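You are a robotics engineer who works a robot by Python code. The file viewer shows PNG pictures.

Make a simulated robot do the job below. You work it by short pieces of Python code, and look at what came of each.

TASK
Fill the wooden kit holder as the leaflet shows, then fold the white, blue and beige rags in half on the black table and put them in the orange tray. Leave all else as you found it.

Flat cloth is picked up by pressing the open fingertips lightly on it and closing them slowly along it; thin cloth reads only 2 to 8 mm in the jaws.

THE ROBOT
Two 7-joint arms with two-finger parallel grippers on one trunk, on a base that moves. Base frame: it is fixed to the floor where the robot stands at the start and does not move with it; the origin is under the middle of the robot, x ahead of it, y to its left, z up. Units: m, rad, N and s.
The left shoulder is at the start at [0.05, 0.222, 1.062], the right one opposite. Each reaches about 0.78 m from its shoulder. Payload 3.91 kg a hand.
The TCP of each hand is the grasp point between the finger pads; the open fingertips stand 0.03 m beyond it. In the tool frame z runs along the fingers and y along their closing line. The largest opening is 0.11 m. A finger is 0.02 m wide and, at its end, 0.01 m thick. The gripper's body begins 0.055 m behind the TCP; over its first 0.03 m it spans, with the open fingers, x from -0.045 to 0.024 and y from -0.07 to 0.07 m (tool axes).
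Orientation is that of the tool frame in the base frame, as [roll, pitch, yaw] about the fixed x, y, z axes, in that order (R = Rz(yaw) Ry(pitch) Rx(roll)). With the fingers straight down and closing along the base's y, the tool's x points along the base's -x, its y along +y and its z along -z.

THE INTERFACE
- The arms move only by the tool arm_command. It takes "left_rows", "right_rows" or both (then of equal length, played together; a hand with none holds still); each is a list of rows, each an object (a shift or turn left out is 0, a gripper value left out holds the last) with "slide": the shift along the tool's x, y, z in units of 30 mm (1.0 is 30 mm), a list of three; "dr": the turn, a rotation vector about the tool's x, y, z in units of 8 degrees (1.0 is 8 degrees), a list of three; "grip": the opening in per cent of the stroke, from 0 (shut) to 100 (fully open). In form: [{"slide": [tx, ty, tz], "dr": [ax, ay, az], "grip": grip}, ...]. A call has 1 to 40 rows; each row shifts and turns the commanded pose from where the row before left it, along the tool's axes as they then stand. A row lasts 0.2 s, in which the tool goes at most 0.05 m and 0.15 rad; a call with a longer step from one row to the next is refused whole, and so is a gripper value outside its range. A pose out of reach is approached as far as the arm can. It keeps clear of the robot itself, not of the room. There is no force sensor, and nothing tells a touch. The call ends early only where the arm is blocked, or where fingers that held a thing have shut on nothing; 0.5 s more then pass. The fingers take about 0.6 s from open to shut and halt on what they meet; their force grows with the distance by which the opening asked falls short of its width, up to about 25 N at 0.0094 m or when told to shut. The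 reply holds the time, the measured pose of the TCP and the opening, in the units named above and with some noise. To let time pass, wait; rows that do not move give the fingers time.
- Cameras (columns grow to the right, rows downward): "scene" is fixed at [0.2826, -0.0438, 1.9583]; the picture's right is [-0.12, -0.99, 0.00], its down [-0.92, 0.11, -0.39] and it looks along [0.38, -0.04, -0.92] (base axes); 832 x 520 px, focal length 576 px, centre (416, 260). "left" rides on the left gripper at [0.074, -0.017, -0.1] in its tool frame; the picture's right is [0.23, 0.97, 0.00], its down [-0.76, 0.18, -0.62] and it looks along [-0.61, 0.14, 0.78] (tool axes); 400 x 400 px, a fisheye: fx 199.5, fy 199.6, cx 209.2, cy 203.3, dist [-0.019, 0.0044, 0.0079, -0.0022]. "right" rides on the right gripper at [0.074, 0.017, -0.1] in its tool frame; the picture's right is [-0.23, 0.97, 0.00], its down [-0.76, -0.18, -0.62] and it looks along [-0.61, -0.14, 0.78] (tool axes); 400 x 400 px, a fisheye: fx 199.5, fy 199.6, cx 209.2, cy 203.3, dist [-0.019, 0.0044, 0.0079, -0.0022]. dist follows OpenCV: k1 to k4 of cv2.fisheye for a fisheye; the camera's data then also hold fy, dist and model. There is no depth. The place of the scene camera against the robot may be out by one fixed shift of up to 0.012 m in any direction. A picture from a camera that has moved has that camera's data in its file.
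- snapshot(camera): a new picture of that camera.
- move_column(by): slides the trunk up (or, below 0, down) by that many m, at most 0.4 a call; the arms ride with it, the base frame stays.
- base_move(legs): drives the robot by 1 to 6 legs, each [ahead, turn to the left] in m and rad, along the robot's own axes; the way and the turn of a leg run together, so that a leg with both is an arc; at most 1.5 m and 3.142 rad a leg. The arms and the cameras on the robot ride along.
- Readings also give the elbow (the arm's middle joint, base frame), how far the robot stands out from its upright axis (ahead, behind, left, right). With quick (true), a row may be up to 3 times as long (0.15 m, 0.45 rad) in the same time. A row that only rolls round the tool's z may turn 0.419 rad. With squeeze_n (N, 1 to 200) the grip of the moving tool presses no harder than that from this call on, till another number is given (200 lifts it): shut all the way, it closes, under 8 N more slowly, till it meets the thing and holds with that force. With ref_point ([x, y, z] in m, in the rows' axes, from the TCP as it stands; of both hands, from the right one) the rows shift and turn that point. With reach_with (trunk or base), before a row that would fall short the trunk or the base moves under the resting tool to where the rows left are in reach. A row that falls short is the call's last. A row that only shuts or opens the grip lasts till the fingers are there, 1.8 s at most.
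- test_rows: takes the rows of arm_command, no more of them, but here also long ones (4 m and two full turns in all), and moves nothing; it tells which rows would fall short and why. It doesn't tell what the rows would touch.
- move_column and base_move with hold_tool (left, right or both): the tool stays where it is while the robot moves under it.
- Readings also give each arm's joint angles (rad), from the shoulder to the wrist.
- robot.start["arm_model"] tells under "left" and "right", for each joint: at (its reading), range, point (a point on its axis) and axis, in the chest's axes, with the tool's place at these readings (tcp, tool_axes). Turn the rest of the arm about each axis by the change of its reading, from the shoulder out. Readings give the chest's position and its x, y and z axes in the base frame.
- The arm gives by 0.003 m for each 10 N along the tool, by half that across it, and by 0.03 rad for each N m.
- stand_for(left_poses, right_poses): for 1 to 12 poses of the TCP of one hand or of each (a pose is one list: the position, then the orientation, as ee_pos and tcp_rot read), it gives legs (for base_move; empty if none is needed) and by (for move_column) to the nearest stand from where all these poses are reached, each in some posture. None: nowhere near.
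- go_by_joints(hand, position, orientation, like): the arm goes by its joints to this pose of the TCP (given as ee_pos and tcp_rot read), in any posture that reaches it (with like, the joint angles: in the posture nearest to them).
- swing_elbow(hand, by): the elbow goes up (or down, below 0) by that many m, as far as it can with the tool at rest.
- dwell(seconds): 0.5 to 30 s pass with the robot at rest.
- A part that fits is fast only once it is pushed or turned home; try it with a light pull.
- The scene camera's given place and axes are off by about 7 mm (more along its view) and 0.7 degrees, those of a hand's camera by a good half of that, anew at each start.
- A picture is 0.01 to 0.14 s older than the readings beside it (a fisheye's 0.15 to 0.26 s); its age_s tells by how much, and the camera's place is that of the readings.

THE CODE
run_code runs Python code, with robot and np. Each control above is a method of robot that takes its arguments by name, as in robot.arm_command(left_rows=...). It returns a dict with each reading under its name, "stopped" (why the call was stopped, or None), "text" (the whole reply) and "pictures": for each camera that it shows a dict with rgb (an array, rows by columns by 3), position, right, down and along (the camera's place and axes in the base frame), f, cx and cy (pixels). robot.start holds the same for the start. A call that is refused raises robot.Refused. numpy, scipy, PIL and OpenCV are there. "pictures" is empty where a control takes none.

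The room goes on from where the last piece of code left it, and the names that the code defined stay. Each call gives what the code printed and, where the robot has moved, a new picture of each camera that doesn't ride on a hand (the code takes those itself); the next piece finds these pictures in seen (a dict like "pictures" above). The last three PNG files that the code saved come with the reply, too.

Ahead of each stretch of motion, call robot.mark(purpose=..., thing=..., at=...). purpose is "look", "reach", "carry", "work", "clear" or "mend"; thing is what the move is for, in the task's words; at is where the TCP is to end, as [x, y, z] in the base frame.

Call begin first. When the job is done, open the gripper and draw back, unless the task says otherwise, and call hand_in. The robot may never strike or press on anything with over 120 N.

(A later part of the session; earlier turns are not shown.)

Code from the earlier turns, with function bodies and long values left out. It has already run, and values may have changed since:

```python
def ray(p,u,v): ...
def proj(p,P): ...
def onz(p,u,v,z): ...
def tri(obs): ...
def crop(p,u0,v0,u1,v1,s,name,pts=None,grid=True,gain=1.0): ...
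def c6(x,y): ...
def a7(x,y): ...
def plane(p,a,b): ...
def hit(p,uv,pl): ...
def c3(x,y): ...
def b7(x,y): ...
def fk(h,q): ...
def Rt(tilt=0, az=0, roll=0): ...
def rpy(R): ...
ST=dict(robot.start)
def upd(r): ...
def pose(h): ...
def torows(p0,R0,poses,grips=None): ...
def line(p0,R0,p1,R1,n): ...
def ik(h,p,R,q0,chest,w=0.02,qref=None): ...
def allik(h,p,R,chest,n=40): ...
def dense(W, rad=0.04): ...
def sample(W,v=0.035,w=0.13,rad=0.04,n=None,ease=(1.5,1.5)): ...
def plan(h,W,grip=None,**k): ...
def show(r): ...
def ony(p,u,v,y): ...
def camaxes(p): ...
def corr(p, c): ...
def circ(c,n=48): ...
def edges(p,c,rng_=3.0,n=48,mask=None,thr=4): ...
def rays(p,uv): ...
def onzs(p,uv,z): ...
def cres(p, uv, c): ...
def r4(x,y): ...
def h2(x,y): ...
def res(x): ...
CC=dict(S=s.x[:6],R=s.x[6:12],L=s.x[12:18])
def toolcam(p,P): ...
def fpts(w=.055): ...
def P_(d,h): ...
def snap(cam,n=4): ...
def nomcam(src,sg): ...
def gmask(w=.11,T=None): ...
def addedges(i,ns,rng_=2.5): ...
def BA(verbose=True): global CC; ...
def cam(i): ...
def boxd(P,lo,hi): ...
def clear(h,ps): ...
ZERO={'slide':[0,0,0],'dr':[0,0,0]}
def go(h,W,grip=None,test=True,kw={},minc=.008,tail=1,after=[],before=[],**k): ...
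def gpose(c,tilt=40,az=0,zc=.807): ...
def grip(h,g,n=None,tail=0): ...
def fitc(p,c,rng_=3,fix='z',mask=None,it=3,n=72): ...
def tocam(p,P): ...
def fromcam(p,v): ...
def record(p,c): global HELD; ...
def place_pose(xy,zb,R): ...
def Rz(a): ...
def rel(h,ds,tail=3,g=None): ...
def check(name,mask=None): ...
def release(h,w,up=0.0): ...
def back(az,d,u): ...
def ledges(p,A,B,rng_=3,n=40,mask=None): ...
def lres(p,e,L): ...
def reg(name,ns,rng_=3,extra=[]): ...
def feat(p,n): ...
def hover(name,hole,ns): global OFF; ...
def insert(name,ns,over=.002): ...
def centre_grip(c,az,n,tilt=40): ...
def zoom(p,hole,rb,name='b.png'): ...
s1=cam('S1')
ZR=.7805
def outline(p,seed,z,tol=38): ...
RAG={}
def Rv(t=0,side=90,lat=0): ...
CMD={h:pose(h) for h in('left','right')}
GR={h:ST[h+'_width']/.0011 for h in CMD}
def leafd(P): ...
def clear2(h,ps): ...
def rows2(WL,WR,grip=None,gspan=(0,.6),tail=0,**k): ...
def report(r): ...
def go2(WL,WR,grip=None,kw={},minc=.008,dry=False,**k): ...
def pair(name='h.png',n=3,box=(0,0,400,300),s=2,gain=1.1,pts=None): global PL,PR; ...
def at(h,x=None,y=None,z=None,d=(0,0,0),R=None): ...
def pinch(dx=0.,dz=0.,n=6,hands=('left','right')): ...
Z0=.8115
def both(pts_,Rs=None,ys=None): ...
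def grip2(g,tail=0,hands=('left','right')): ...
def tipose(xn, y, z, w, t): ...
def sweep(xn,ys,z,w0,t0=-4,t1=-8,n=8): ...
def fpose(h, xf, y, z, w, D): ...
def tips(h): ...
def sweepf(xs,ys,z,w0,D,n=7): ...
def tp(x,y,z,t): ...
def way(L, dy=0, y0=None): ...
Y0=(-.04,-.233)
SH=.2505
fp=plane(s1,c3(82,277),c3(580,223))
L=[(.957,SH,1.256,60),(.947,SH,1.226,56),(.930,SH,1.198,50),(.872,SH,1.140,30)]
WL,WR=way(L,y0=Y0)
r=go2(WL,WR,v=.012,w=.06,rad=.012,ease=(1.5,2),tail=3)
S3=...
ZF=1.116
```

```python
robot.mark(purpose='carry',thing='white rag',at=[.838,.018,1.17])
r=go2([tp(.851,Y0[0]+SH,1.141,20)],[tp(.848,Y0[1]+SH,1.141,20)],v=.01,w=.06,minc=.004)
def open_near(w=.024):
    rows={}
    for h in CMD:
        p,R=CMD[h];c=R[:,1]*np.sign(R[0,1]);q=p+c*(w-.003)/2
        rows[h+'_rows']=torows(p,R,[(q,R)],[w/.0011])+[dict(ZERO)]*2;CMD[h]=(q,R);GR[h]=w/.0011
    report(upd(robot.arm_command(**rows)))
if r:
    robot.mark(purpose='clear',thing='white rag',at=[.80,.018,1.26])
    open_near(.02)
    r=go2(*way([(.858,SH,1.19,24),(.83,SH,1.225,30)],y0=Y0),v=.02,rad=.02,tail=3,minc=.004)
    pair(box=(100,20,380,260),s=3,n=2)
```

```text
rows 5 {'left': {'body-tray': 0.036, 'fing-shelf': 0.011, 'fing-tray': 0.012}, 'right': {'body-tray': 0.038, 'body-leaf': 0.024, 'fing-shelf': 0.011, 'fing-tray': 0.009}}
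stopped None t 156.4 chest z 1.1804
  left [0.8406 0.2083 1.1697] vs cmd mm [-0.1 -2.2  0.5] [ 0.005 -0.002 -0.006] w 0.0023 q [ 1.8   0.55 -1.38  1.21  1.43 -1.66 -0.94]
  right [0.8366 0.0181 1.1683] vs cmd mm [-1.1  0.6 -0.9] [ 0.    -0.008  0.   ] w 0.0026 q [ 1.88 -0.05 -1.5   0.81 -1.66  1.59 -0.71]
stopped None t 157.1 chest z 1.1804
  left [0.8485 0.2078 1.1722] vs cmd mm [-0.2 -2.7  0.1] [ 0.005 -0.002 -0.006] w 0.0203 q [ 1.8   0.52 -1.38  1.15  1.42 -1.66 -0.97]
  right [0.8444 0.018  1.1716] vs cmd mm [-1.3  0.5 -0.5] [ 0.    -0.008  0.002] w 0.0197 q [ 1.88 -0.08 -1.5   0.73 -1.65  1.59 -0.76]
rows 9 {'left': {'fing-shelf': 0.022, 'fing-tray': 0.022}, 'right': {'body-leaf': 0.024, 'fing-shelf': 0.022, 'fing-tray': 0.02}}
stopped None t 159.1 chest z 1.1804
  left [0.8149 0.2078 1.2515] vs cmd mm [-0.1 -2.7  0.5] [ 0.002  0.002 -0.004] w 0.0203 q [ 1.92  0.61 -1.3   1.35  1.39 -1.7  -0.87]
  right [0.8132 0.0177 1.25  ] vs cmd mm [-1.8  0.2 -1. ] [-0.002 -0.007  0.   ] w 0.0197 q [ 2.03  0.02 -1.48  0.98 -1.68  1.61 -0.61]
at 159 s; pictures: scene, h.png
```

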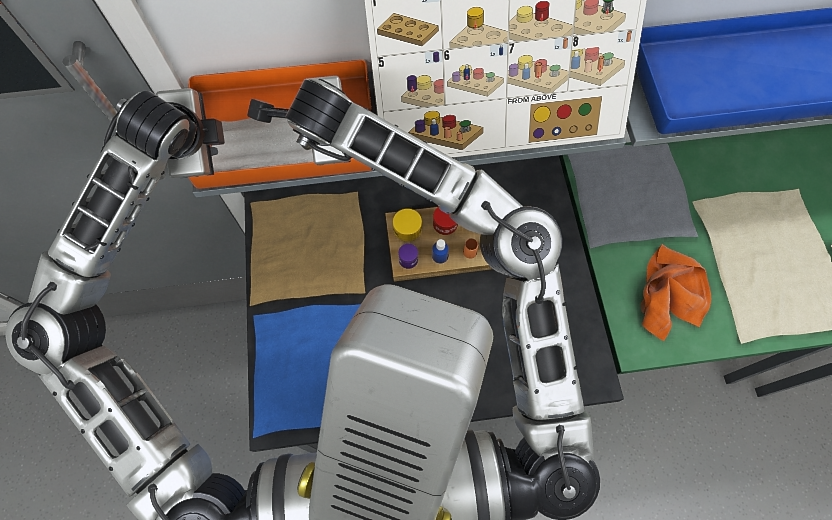

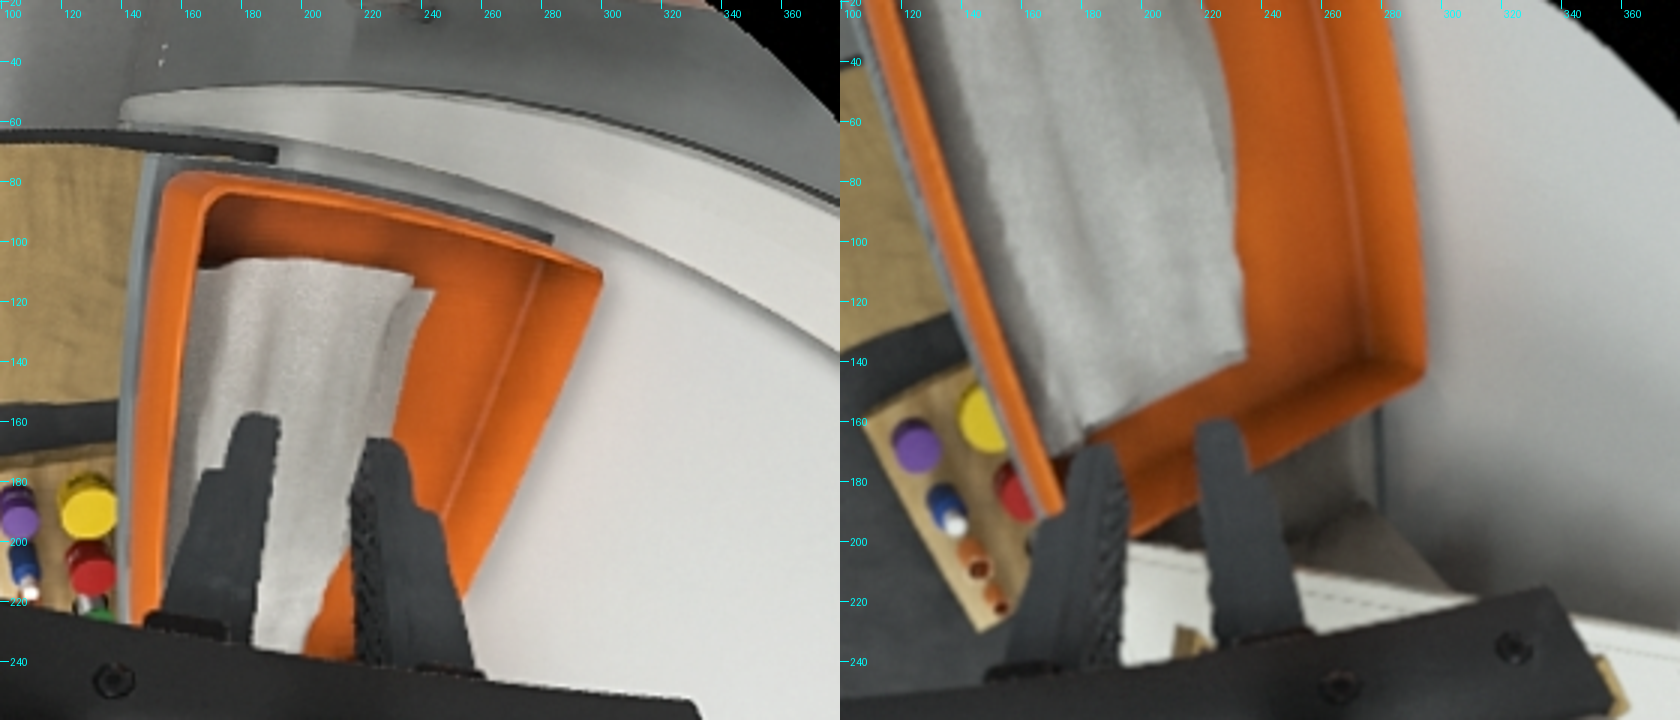

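```python
print([onz(q,*uv,ZF+.001).round(3) for q,uv in((PL,(244,116)),(PL,(237,111)),(PL,(166,109)),(PR,(235,139)),(PR,(171,171)))])
ys=(.234,.040);xs=(.473,.469)
ZO={'left':.0003,'right':.0012}
W=[]
for j,h in enumerate(('left','right')):
    W.append([tp(.70,CMD[h][0][1]+.005,1.2,26),tp(.55,ys[j],.95,8),(np.array([xs[j]+.004,ys[j],.845]),Rv()),(np.array([xs[j],ys[j],.825]),Rv())])
robot.mark(purpose='reach',thing='blue rag',at=[xs[1],ys[1],.811])
r=go2(*W,grip=41,gspan=(.1,.6),v=.04,rad=[.08,.08,.01],ease=(1.5,3))
if r:
    r=go2(*[[(np.array([xs[j],ys[j],.8097+ZO[h]]),Rv())] for j,h in enumerate(('left','right'))],v=.008,ease=(.3,1.5),tail=2)
    print(tips('left'),tips('right'));pair(box=(100,90,320,260),s=4,n=2)
```

```text
[array([0.948, 0.228, 1.117]), array([0.933, 0.234, 1.117]), array([0.832, 0.228, 1.117]), array([ 0.93 , -0.014,  1.117]), array([ 0.827, -0.018,  1.117])]
rows 17 {'left': {}, 'right': {}}
NOT MOVED left hand would fall short: row 12 (row 12: joint 4 at its end (1 is at the shoulder); short by 0.02 m and 0.017 rad; another posture of the arm reaches the last pose; with reach_with the robot looks for a place from which the rows are in reach)
at 159 s; pictures: scene
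```

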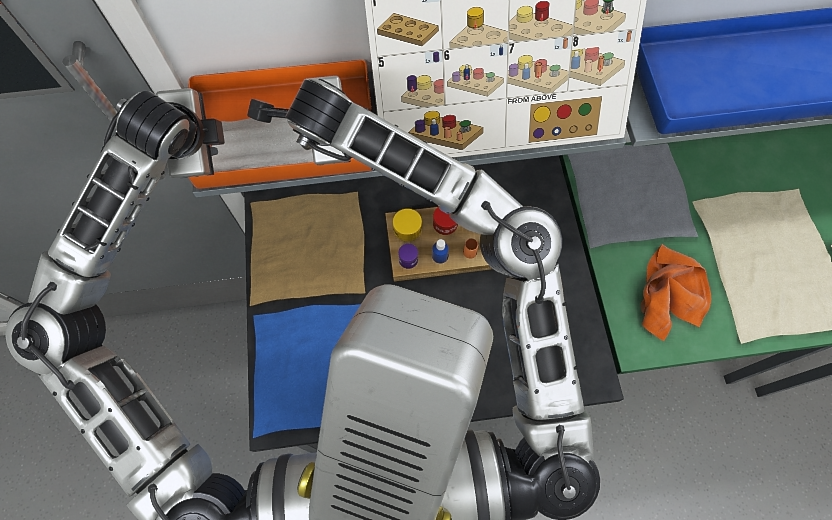

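```python
def seq(segs,tail=2,minc=.008,dry=False):
    # segs: (WL,WR,kwargs); played as one call
    save=dict(CMD),dict(GR);rows={'left_rows':[],'right_rows':[]};ok=True
    for WL,WR,k in segs:
        k=dict(k);g=k.pop('grip',None);rr,cl,Ws=rows2(WL,WR,g,**k);print(len(rr['left_rows']),cl)
        ok&=not any(v<minc for c in cl.values() for v in c.values())
        for h,W in Ws.items():
            rows[h+'_rows']+=rr[h+'_rows'];CMD[h]=(np.array(W[-1][0],float),W[-1][1])
            if g is not None: GR[h]=g
    for k in rows: rows[k]+=[dict(ZERO)]*tail
    t=robot.test_rows(**rows)
    if 'would fall short: row' in t['text'] or not ok or dry:
        CMD.update(save[0]);GR.update(save[1]);print('NOT MOVED',t['text']);return None
    r=upd(robot.arm_command(**rows));report(r);return r
HS=('left','right')
W=[[tp(.71,CMD[h][0][1]+.005,1.2,26),tp(.61,ys[j],.95,4),(np.array([xs[j]+.012,ys[j],.845]),Rv()),(np.array([xs[j],ys[j],.823]),Rv())] for j,h in enumerate(HS)]
T=[[(np.array([xs[j],ys[j],.8097+ZO[h]]),Rv())] for j,h in enumerate(HS)]
r=seq([(*W,dict(grip=41,gspan=(.1,.6),v=.04,rad=[.08,.08,.012],ease=(1.5,3))),(*T,dict(n=3,ease=(.01,1.5)))])
if r: print(tips('left'),tips('right'));pair(box=(100,90,320,260),s=4,n=2)
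```

```text
17 {'left': {}, 'right': {}}
3 {'left': {}, 'right': {}}
stopped None t 163.6 chest z 1.1807
  left [0.4733 0.2343 0.8116] vs cmd mm [0.3 0.3 1.6] [ 0.002 -0.    -0.004] w 0.0441 q [ 0.99  1.2  -1.81  2.4   0.82 -1.24 -0.22]
  right [0.4693 0.0401 0.8115] vs cmd mm [0.3 0.1 0.6] [-0.002 -0.002 -0.004] w 0.0447 q [ 1.27  0.03 -2.    1.96 -2.02  1.31  0.49]
[[0.4513, 0.2344, 0.7816], [0.4954, 0.2343, 0.7816]] [[0.447, 0.0401, 0.7815], [0.4917, 0.04, 0.7815]]
at 164 s; pictures: scene, h.png
```

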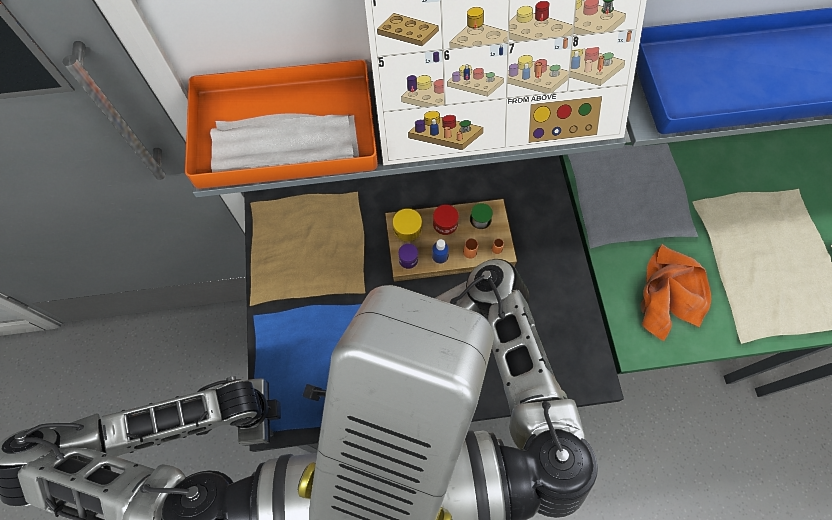

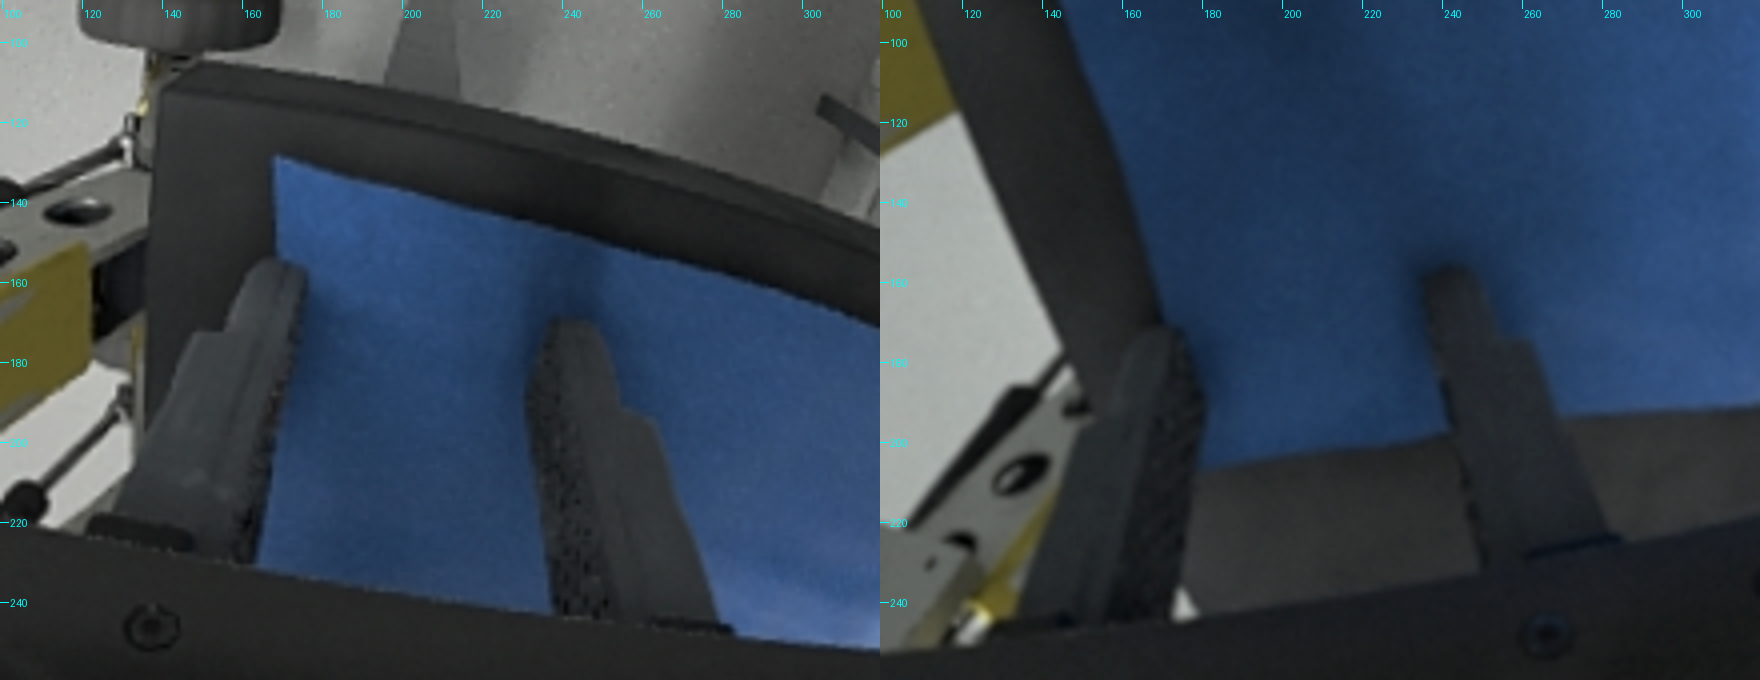

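```python
robot.mark(purpose='work',thing='blue rag',at=[.63,.04,Z0+.015])
pinch(.004,0,n=8)
pair('a.png',box=(120,90,300,240),s=4,n=2)
if min(ST['left_width'],ST['right_width'])>.0012:
    XO={'left':.002,'right':-.002}
    r=go2(*both([(.492,Z0+.043),(.552,Z0+.078),(.616,Z0+.035)]),v=.02,rad=.04,tail=3)
    pair(box=(60,20,340,260),s=3,n=2)
```

```text
stopped None t 168.2 chest z 1.181
  left [0.4753 0.2337 0.8116] vs cmd mm [-1.7 -0.3  1.6] [ 0.     0.004 -0.004] w 0.0023 q [ 1.02  1.19 -1.84  2.39  0.84 -1.23 -0.22]
  right [0.4719 0.0415 0.8119] vs cmd mm [-1.1  1.5  1. ] [ 0.005 -0.     0.003] w 0.0032 q [ 1.27  0.03 -1.99  1.95 -2.02  1.3   0.47]
rows 14 {'left': {}, 'right': {}}
stopped None t 171.2 chest z 1.1807
  left [0.6189 0.233  0.848 ] vs cmd mm [ 0.9 -1.   1.5] [-0.    -0.002 -0.004] w 0.0023 q [ 1.23  1.   -1.67  2.    1.23 -1.31 -0.52]
  right [0.6144 0.0404 0.8451] vs cmd mm [ 0.4  0.4 -1.4] [ 0.005 -0.004  0.002] w 0.0026 q [ 1.38  0.11 -1.84  1.61 -1.78  1.29 -0.01]
at 171 s; pictures: scene, a.png, h.png
```

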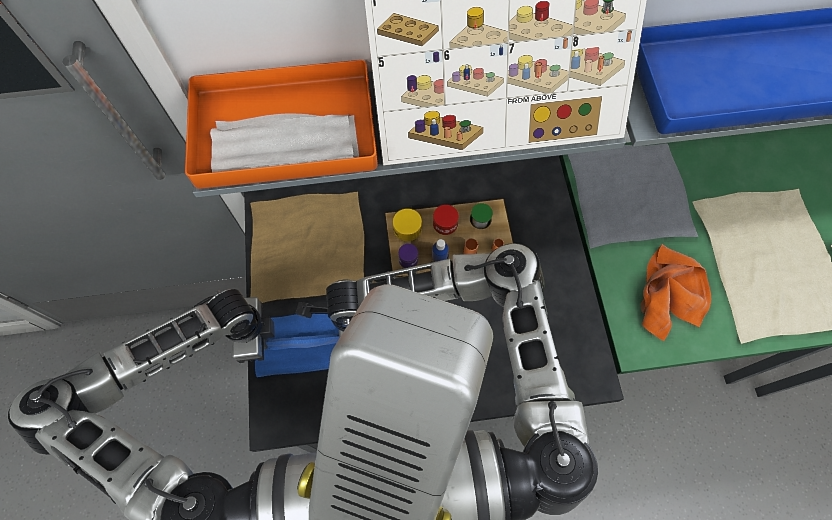

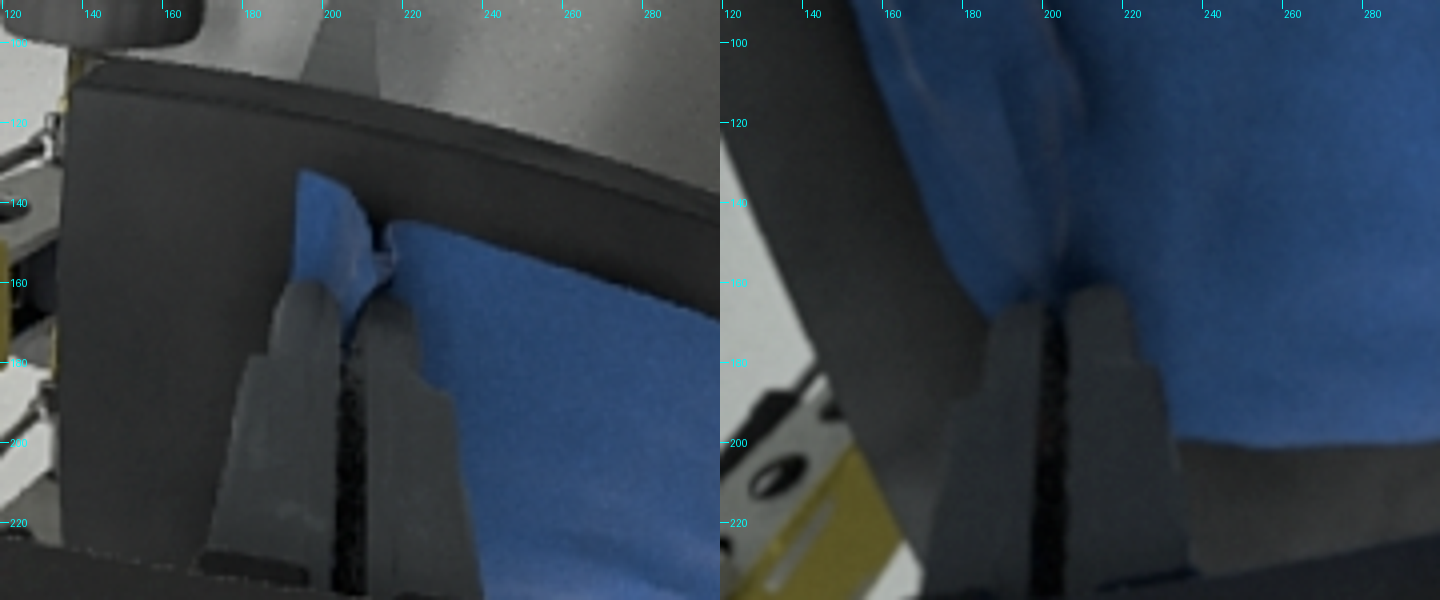

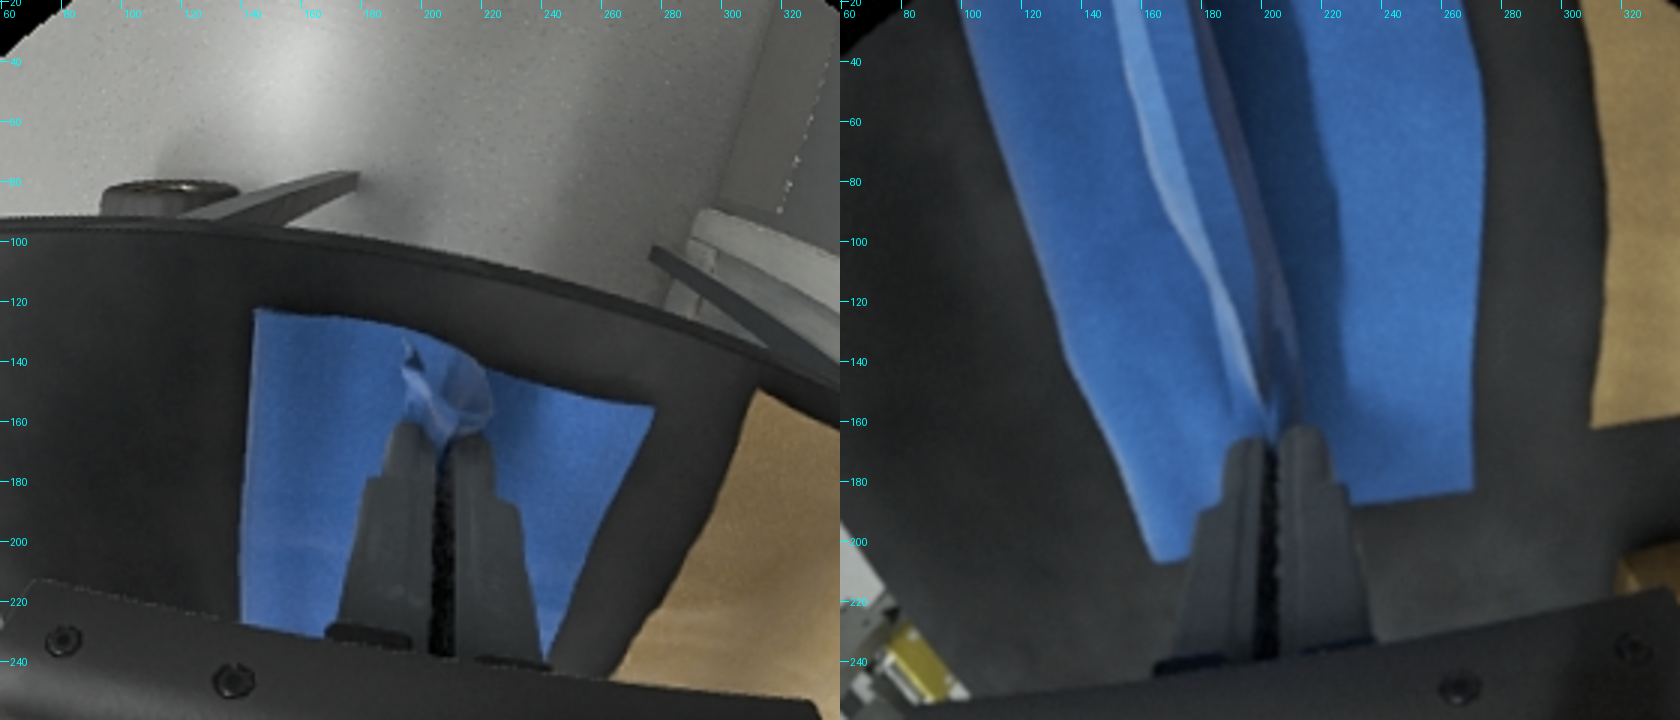

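```python
import inspect
for nm,p,uv in [('L fold',PL,(144,123)),('L far',PL,(278,155)),('R fold',PR,(164,207)),('R far',PR,(270,183))]:
    print(nm, np.round(onz(p,uv[0],uv[1],ZR),4))
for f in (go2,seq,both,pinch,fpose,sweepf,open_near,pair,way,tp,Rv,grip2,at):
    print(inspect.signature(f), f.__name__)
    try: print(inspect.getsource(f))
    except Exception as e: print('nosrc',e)
print(CMD,GR,XO,ZO)
```

```text
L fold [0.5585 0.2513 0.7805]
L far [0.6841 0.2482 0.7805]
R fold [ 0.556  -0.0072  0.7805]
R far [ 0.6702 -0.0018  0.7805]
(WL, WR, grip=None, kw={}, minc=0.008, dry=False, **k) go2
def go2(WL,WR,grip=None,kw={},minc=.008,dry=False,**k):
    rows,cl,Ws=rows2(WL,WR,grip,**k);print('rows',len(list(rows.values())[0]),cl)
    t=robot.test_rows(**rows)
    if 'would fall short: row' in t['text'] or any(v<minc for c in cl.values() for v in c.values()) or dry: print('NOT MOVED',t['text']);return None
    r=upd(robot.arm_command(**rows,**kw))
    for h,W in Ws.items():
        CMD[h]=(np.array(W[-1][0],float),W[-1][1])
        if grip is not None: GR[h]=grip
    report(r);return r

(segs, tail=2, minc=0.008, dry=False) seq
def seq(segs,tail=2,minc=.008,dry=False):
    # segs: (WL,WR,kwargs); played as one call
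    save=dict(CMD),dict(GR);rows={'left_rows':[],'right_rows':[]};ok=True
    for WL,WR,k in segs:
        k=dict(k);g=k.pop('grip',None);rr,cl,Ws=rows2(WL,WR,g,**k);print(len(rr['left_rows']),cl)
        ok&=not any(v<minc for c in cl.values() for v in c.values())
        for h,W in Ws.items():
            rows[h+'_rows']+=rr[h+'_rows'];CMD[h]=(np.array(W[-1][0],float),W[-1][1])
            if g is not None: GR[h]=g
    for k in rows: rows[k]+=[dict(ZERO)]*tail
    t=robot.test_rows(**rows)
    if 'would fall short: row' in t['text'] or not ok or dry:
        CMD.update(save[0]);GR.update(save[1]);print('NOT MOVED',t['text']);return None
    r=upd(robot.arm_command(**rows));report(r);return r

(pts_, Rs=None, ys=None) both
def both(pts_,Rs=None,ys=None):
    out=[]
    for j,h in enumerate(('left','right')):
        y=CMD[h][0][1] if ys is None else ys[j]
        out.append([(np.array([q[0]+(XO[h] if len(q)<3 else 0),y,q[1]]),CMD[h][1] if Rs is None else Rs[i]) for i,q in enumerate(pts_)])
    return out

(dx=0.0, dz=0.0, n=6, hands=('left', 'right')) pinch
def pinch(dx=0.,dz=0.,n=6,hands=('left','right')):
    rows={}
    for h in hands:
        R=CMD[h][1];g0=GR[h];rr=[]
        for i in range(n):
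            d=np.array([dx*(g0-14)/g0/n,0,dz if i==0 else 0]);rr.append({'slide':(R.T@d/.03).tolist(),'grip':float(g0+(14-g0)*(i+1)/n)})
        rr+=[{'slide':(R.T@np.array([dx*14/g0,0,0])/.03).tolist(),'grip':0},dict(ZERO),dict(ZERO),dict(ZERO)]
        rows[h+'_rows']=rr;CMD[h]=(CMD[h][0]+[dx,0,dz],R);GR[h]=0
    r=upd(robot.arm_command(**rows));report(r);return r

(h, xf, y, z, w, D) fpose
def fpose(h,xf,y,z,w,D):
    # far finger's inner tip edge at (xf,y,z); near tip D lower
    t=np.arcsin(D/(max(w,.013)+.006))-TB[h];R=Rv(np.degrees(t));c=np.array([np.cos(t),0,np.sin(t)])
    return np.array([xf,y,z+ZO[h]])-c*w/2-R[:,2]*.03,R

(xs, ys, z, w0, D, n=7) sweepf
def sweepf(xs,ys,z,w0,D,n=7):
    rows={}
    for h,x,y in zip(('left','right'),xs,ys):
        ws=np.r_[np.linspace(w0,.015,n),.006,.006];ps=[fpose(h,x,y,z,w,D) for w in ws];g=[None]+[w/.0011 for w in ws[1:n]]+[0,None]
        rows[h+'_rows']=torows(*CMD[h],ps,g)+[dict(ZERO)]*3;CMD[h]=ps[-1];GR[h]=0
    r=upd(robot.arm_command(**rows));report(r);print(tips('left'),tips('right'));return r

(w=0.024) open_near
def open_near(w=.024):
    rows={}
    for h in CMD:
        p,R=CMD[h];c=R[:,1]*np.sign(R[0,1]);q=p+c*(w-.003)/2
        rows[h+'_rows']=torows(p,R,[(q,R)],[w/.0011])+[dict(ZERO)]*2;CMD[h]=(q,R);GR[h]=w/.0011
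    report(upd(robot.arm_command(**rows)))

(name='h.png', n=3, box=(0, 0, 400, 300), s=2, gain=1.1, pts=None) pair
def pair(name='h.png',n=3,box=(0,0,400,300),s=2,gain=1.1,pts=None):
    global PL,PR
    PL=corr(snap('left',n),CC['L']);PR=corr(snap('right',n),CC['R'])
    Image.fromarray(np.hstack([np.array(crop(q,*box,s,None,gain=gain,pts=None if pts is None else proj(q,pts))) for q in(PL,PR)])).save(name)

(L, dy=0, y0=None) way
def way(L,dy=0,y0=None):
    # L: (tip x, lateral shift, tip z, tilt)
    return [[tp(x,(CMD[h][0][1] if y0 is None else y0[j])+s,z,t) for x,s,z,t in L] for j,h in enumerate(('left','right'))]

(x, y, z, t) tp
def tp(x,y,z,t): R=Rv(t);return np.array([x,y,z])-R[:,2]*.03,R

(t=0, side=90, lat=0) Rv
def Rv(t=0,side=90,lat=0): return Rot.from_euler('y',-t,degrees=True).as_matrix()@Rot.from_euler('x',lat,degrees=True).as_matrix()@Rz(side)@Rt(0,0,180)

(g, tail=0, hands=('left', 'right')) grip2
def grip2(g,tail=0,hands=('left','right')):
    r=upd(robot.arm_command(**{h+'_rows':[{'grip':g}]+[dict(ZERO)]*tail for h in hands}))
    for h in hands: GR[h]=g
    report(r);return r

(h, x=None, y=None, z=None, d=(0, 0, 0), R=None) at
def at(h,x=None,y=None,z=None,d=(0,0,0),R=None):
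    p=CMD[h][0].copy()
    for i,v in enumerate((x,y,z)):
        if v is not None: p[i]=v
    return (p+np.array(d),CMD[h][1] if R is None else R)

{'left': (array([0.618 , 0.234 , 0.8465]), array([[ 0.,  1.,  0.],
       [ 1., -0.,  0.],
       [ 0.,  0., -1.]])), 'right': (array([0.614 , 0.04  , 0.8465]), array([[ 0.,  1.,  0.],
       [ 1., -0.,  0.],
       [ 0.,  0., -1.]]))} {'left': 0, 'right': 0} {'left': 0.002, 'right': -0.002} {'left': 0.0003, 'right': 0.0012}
at 171 s; pictures: none, as the robot has not moved
```

```python
pair('h.png',3,(0,0,400,400),2)
s=corr(snap('scene',2),CC['S']);crop(s,250,100,620,400,3,'s.png')
```

```text
at 171 s; pictures: h.png, s.png
```

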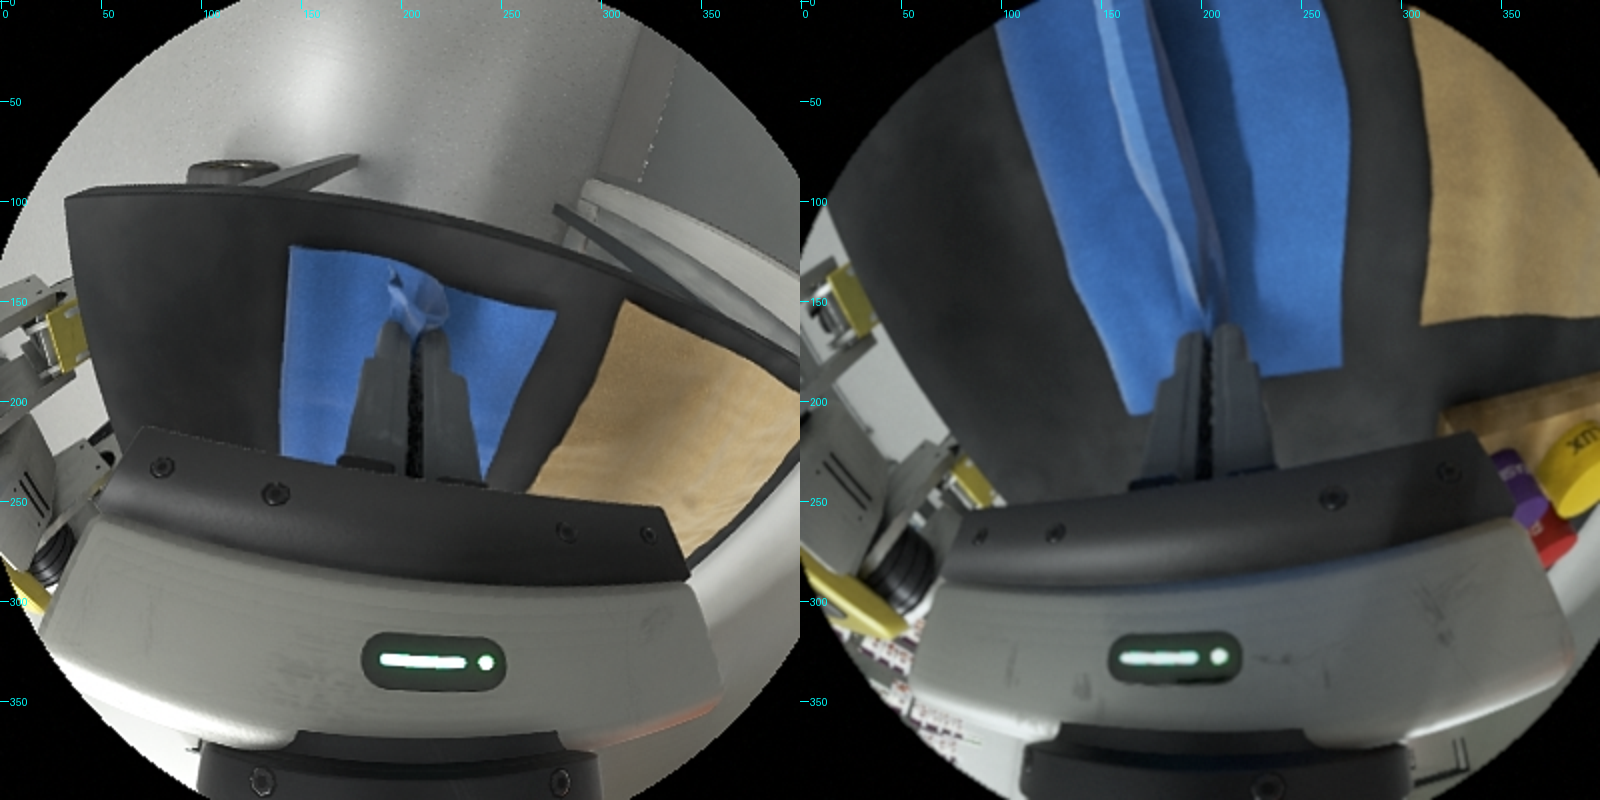

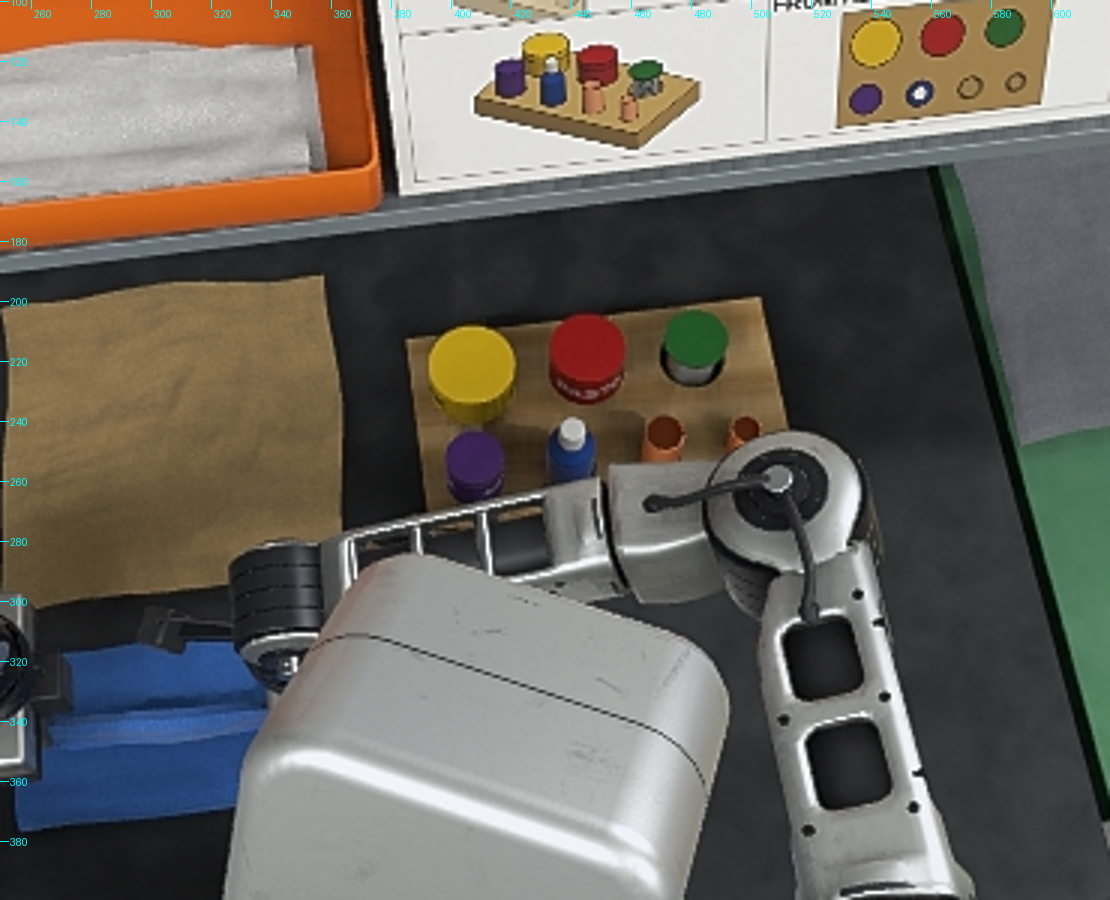

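```python
for uv in [(256,376),(290,372),(328,369),(272,317),(300,314),(326,314)]: print(uv,np.round(onz(s,*uv,ZR),4))
for uv in [(98,15),(115,80),(135,140),(164,207),(262,5),(274,60),(272,120),(270,183),(313,100),(311,162)]: print('R',uv,np.round(onz(PR,*uv,ZR),4))
for uv in [(144,123),(141,170),(139,225),(278,155),(260,195),(243,238),(311,149),(290,200),(265,245)]: print('L',uv,np.round(onz(PL,*uv,ZR),4))
print(RAG)
```

```text
[0.9672, 0.255 ],
       [0.9675, 0.2573],
       [0.9651, 0.2596],
       [0.9625, 0.2597],
       [0.9599, 0.2597],
       [0.9572, 0.2597],
       [0.9546, 0.2598],
       [0.9517, 0.2575],
       [0.9491, 0.2575],
       [0.9465, 0.2576],
       [0.9439, 0.2576],
       [0.9413, 0.2576],
       [0.9387, 0.2577],
       [0.9361, 0.2577],
       [0.9335, 0.2578],
       [0.9309, 0.2578],
       [0.928 , 0.2555],
       [0.9254, 0.2556],
       [0.9229, 0.2556],
       [0.9203, 0.2556],
       [0.9177, 0.2557],
       [0.9152, 0.2557],
       [0.9126, 0.2558],
       [0.91  , 0.2558],
       [0.9075, 0.2558],
       [0.9049, 0.2559],
       [0.9024, 0.2559],
       [0.8998, 0.2559],
       [0.8973, 0.256 ],
       [0.8948, 0.256 ],
       [0.8922, 0.256 ],
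       [0.8897, 0.2561],
       [0.8872, 0.2561],
       [0.8847, 0.2561],
       [0.8822, 0.2562],
       [0.8796, 0.2562],
       [0.8774, 0.2585],
       [0.8749, 0.2585],
       [0.8724, 0.2586],
       [0.8699, 0.2586],
       [0.8674, 0.2586],
       [0.8649, 0.2587],
       [0.8624, 0.2587],
       [0.86  , 0.2587],
       [0.8575, 0.2588],
       [0.855 , 0.2588],
       [0.8525, 0.2588],
       [0.8501, 0.2589],
       [0.8479, 0.2611],
       [0.8454, 0.2611],
       [0.843 , 0.2612],
       [0.8405, 0.2612],
       [0.8381, 0.2612],
       [0.8356, 0.2613],
       [0.8332, 0.2613],
       [0.8307, 0.2613],
       [0.8283, 0.2614],
       [0.8259, 0.2614],
       [0.8234, 0.2614],
       [0.821 , 0.2614],
       [0.8186, 0.2615],
       [0.8162, 0.2615],
       [0.8137, 0.2615],
       [0.8113, 0.2616],
       [0.8089, 0.2616],
       [0.8065, 0.2616],
       [0.8041, 0.2617],
       [0.8017, 0.2617],
       [0.7993, 0.2617],
       [0.7969, 0.2618],
       [0.7946, 0.2618],
       [0.7922, 0.2618],
       [0.7898, 0.2618],
       [0.7874, 0.2619],
       [0.785 , 0.2619],
       [0.7827, 0.2619],
       [0.7803, 0.262 ],
       [0.7779, 0.262 ],
       [0.7756, 0.262 ],
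       [0.7732, 0.262 ],
       [0.7709, 0.2621],
       [0.7685, 0.2621],
       [0.7662, 0.2621],
       [0.7638, 0.2622],
       [0.7615, 0.2622],
       [0.7592, 0.2622],
       [0.7568, 0.2623],
       [0.7545, 0.2623],
       [0.7522, 0.2623],
       [0.7498, 0.2623],
       [0.7475, 0.2624],
       [0.7452, 0.2624],
       [0.7429, 0.2624],
       [0.7409, 0.2646],
       [0.7385, 0.2646],
       [0.7362, 0.2647],
       [0.7339, 0.2647],
       [0.7316, 0.2647],
       [0.7293, 0.2647],
       [0.7271, 0.2648],
       [0.7248, 0.2648],
       [0.7225, 0.2648],
       [0.7202, 0.2649],
       [0.7179, 0.2649],
       [0.7157, 0.2649],
       [0.7154, 0.2628],
       [0.7151, 0.2606],
       [0.7149, 0.2585],
       [0.7169, 0.2563],
       [0.7166, 0.2542],
       [0.7163, 0.2521],
       [0.7183, 0.2499],
       [0.7181, 0.2477],
       [0.7178, 0.2456],
       [0.7198, 0.2434],
       [0.7196, 0.2413],
       [0.7193, 0.2391],
       [0.719 , 0.237 ],
       [0.7188, 0.2349],
       [0.7208, 0.2327],
       [0.7205, 0.2305],
       [0.7203, 0.2284],
       [0.72  , 0.2262],
       [0.722 , 0.224 ],
       [0.7217, 0.2219],
       [0.7215, 0.2198],
       [0.7212, 0.2176],
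       [0.7232, 0.2154],
       [0.723 , 0.2133],
       [0.7227, 0.2111],
       [0.7224, 0.209 ],
       [0.7222, 0.2068],
       [0.7219, 0.2047],
       [0.7216, 0.2025],
       [0.7214, 0.2004],
       [0.7234, 0.1982],
       [0.7231, 0.196 ],
       [0.7229, 0.1939],
       [0.7226, 0.1917],
       [0.7223, 0.1896],
       [0.7221, 0.1874],
       [0.7218, 0.1853],
       [0.7215, 0.1831],
       [0.7213, 0.181 ],
       [0.7233, 0.1788],
       [0.723 , 0.1766],
       [0.7227, 0.1745],
       [0.7225, 0.1723],
       [0.7222, 0.1702],
       [0.7219, 0.168 ],
       [0.7217, 0.1659],
       [0.7214, 0.1637],
       [0.7211, 0.1616],
       [0.7209, 0.1594],
       [0.7206, 0.1573],
       [0.7203, 0.1551],
       [0.7201, 0.153 ],
       [0.7198, 0.1508],
       [0.7195, 0.1487],
       [0.7193, 0.1465],
       [0.7213, 0.1443],
       [0.721 , 0.1421],
       [0.7208, 0.14  ],
       [0.7205, 0.1378],
       [0.7202, 0.1357],
       [0.72  , 0.1335],
       [0.7197, 0.1314],
       [0.7217, 0.1291],
       [0.7215, 0.127 ],
       [0.7212, 0.1248],
       [0.7209, 0.1227],
       [0.7207, 0.1205],
       [0.7204, 0.1184],
       [0.7201, 0.1162],
       [0.7199, 0.1141],
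       [0.7196, 0.1119],
       [0.7216, 0.1096],
       [0.7214, 0.1075],
       [0.7211, 0.1053],
       [0.7208, 0.1032],
       [0.7206, 0.101 ],
       [0.7203, 0.0989],
       [0.72  , 0.0967],
       [0.7198, 0.0946],
       [0.7218, 0.0923],
       [0.7215, 0.0901],
       [0.7212, 0.0879],
       [0.721 , 0.0858],
       [0.7207, 0.0836],
       [0.7204, 0.0815],
       [0.7202, 0.0793],
       [0.7199, 0.0772],
       [0.7196, 0.075 ],
       [0.7194, 0.0729],
       [0.7191, 0.0707],
       [0.7188, 0.0686],
       [0.7186, 0.0664],
       [0.7183, 0.0643],
       [0.718 , 0.0621],
       [0.7178, 0.06  ],
       [0.7175, 0.0578],
       [0.7172, 0.0556],
       [0.717 , 0.0535],
       [0.7167, 0.0513],
       [0.7164, 0.0492],
       [0.7162, 0.047 ],
       [0.7159, 0.0449],
       [0.7156, 0.0427],
       [0.7154, 0.0406],
       [0.7151, 0.0384],
       [0.7148, 0.0363],
       [0.7146, 0.0341],
       [0.7143, 0.032 ],
       [0.714 , 0.0298],
       [0.7138, 0.0277],
       [0.7135, 0.0255],
       [0.7132, 0.0233],
       [0.713 , 0.0212],
       [0.7127, 0.019 ],
       [0.715 , 0.0188],
       [0.717 , 0.0165],
       [0.7196, 0.0184],
       [0.7219, 0.0182],
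       [0.7242, 0.018 ],
       [0.7265, 0.0178],
       [0.7288, 0.0176],
       [0.7311, 0.0174],
       [0.7334, 0.0172],
       [0.7357, 0.017 ],
       [0.7383, 0.019 ],
       [0.7407, 0.0188],
       [0.743 , 0.0186],
       [0.7453, 0.0184],
       [0.7477, 0.0182],
       [0.75  , 0.018 ],
       [0.7524, 0.0177],
       [0.7547, 0.0175],
       [0.7571, 0.0173],
       [0.7594, 0.0171],
       [0.7618, 0.0169],
       [0.7641, 0.0167],
       [0.7665, 0.0165],
       [0.7689, 0.0163],
       [0.7712, 0.0161],
       [0.7736, 0.0159],
       [0.776 , 0.0157],
       [0.7784, 0.0155],
       [0.7807, 0.0153],
       [0.7831, 0.0151],
       [0.7855, 0.0148],
       [0.7879, 0.0146],
       [0.7903, 0.0144],
       [0.7927, 0.0142],
       [0.7951, 0.014 ],
       [0.7975, 0.0138],
       [0.8   , 0.0136],
       [0.8024, 0.0134],
       [0.8048, 0.0132],
       [0.8072, 0.013 ],
       [0.8096, 0.0127],
       [0.8121, 0.0125],
       [0.8145, 0.0123],
       [0.8169, 0.0121],
       [0.8194, 0.0119],
       [0.8218, 0.0117],
       [0.8243, 0.0115],
       [0.8267, 0.0112],
       [0.8292, 0.011 ],
       [0.8316, 0.0108],
       [0.8341, 0.0106],
       [0.8366, 0.0104],
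       [0.839 , 0.0102],
       [0.8415, 0.0099],
       [0.844 , 0.0097],
       [0.8465, 0.0095],
       [0.849 , 0.0093],
       [0.8514, 0.0091],
       [0.8539, 0.0089],
       [0.8564, 0.0086],
       [0.8589, 0.0084],
       [0.8614, 0.0082],
       [0.8639, 0.008 ],
       [0.8667, 0.01  ],
       [0.8692, 0.0098],
       [0.8718, 0.0096],
       [0.8743, 0.0094],
       [0.8768, 0.0091],
       [0.8793, 0.0089],
       [0.8819, 0.0087],
       [0.8847, 0.0108],
       [0.8872, 0.0105],
       [0.8898, 0.0103],
       [0.8923, 0.0101],
       [0.8949, 0.0099],
       [0.8977, 0.0119],
       [0.9003, 0.0117],
       [0.9028, 0.0115],
       [0.9054, 0.0113],
       [0.908 , 0.0111],
       [0.9106, 0.0108],
       [0.9134, 0.0129],
       [0.916 , 0.0127],
       [0.9186, 0.0125],
       [0.9212, 0.0122],
       [0.9238, 0.012 ],
       [0.9267, 0.0141],
       [0.9293, 0.0139],
       [0.9319, 0.0137],
       [0.9345, 0.0134],
       [0.9371, 0.0132],
       [0.9397, 0.013 ],
       [0.9426, 0.0151],
       [0.9453, 0.0149],
       [0.9479, 0.0146],
       [0.9505, 0.0144],
       [0.9532, 0.0142],
       [0.9558, 0.014 ],
       [0.9585, 0.0138],
       [0.9611, 0.0135],
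       [0.9641, 0.0156]])}
at 171 s; pictures: none, as the robot has not moved
```

```python
for uv in [(256,376),(290,372),(328,369),(272,317),(300,314),(326,314)]: print(uv,np.round(onz(s,*uv,ZR),4))
for uv in [(98,15),(115,80),(135,140),(164,207),(262,5),(274,60),(272,120),(270,183),(313,100),(311,162)]: print('R',uv,np.round(onz(PR,*uv,ZR),4))
for uv in [(144,123),(141,170),(139,225),(278,155),(260,195),(243,238),(311,149),(290,200),(265,245)]: print('L',uv,np.round(onz(PL,*uv,ZR),4))
print({k:(np.round(v.min(0),3),np.round(v.max(0),3)) for k,v in RAG.items()})
```

```text
(256, 376) [0.5605 0.2545 0.7805]
(290, 372) [0.5601 0.185  0.7805]
(328, 369) [0.5567 0.1071 0.7805]
(272, 317) [0.6828 0.2186 0.7805]
(300, 314) [0.6822 0.159  0.7805]
(326, 314) [0.6753 0.1038 0.7805]
R (98, 15) [0.5601 0.1958 0.7805]
R (115, 80) [0.5576 0.1307 0.7805]
R (135, 140) [0.5558 0.0722 0.7805]
R (164, 207) [ 0.556  -0.0072  0.7805]
R (262, 5) [0.6862 0.1635 0.7805]
R (274, 60) [0.6863 0.1145 0.7805]
R (272, 120) [0.6772 0.0626 0.7805]
R (270, 183) [ 0.6702 -0.0018  0.7805]
R (313, 100) [0.718  0.0774 0.7805]
R (311, 162) [0.7154 0.0147 0.7805]
L (144, 123) [0.5585 0.2513 0.7805]
L (141, 170) [0.5589 0.2028 0.7805]
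L (139, 225) [0.5572 0.1245 0.7805]
L (278, 155) [0.6841 0.2482 0.7805]
L (260, 195) [0.6836 0.1999 0.7805]
L (243, 238) [0.6881 0.1319 0.7805]
L (311, 149) [0.7152 0.2648 0.7805]
L (290, 200) [0.7207 0.2018 0.7805]
L (265, 245) [0.7231 0.124  0.7805]
{'white': (array([ 0.441, -0.265]), array([ 0.702, -0.007])), 'blue': (array([0.439, 0.005]), array([0.699, 0.262])), 'beige': (array([0.713, 0.008]), array([0.973, 0.265]))}
at 171 s; pictures: none, as the robot has not moved
```

```python
robot.mark(purpose='work',thing='blue rag',at=[.645,.137,Z0+.016])
r=seq([([at('left',x=.630,z=Z0+.02)],[at('right',x=.622,z=Z0+.02)],dict(n=3)),
       ([at('left',x=.645,z=Z0+.016)],[at('right',x=.637,z=Z0+.016)],dict(n=4,grip=52,gspan=(0,1)))],tail=3)
pair('h.png',3,(60,0,360,300),3)
```

```text
3 {'left': {}, 'right': {}}
4 {'left': {}, 'right': {}}
stopped None t 173.3 chest z 1.1807
  left [0.6456 0.2341 0.8277] vs cmd mm [0.6 0.1 0.2] [ 0.     0.    -0.002] w 0.0577 q [ 1.2   0.94 -1.66  1.86  1.24 -1.27 -0.59]
  right [0.6378 0.0401 0.8254] vs cmd mm [ 0.8  0.1 -2.1] [-0.002 -0.002  0.   ] w 0.0571 q [ 1.34  0.09 -1.85  1.48 -1.78  1.26 -0.11]
at 173 s; pictures: scene, h.png
```

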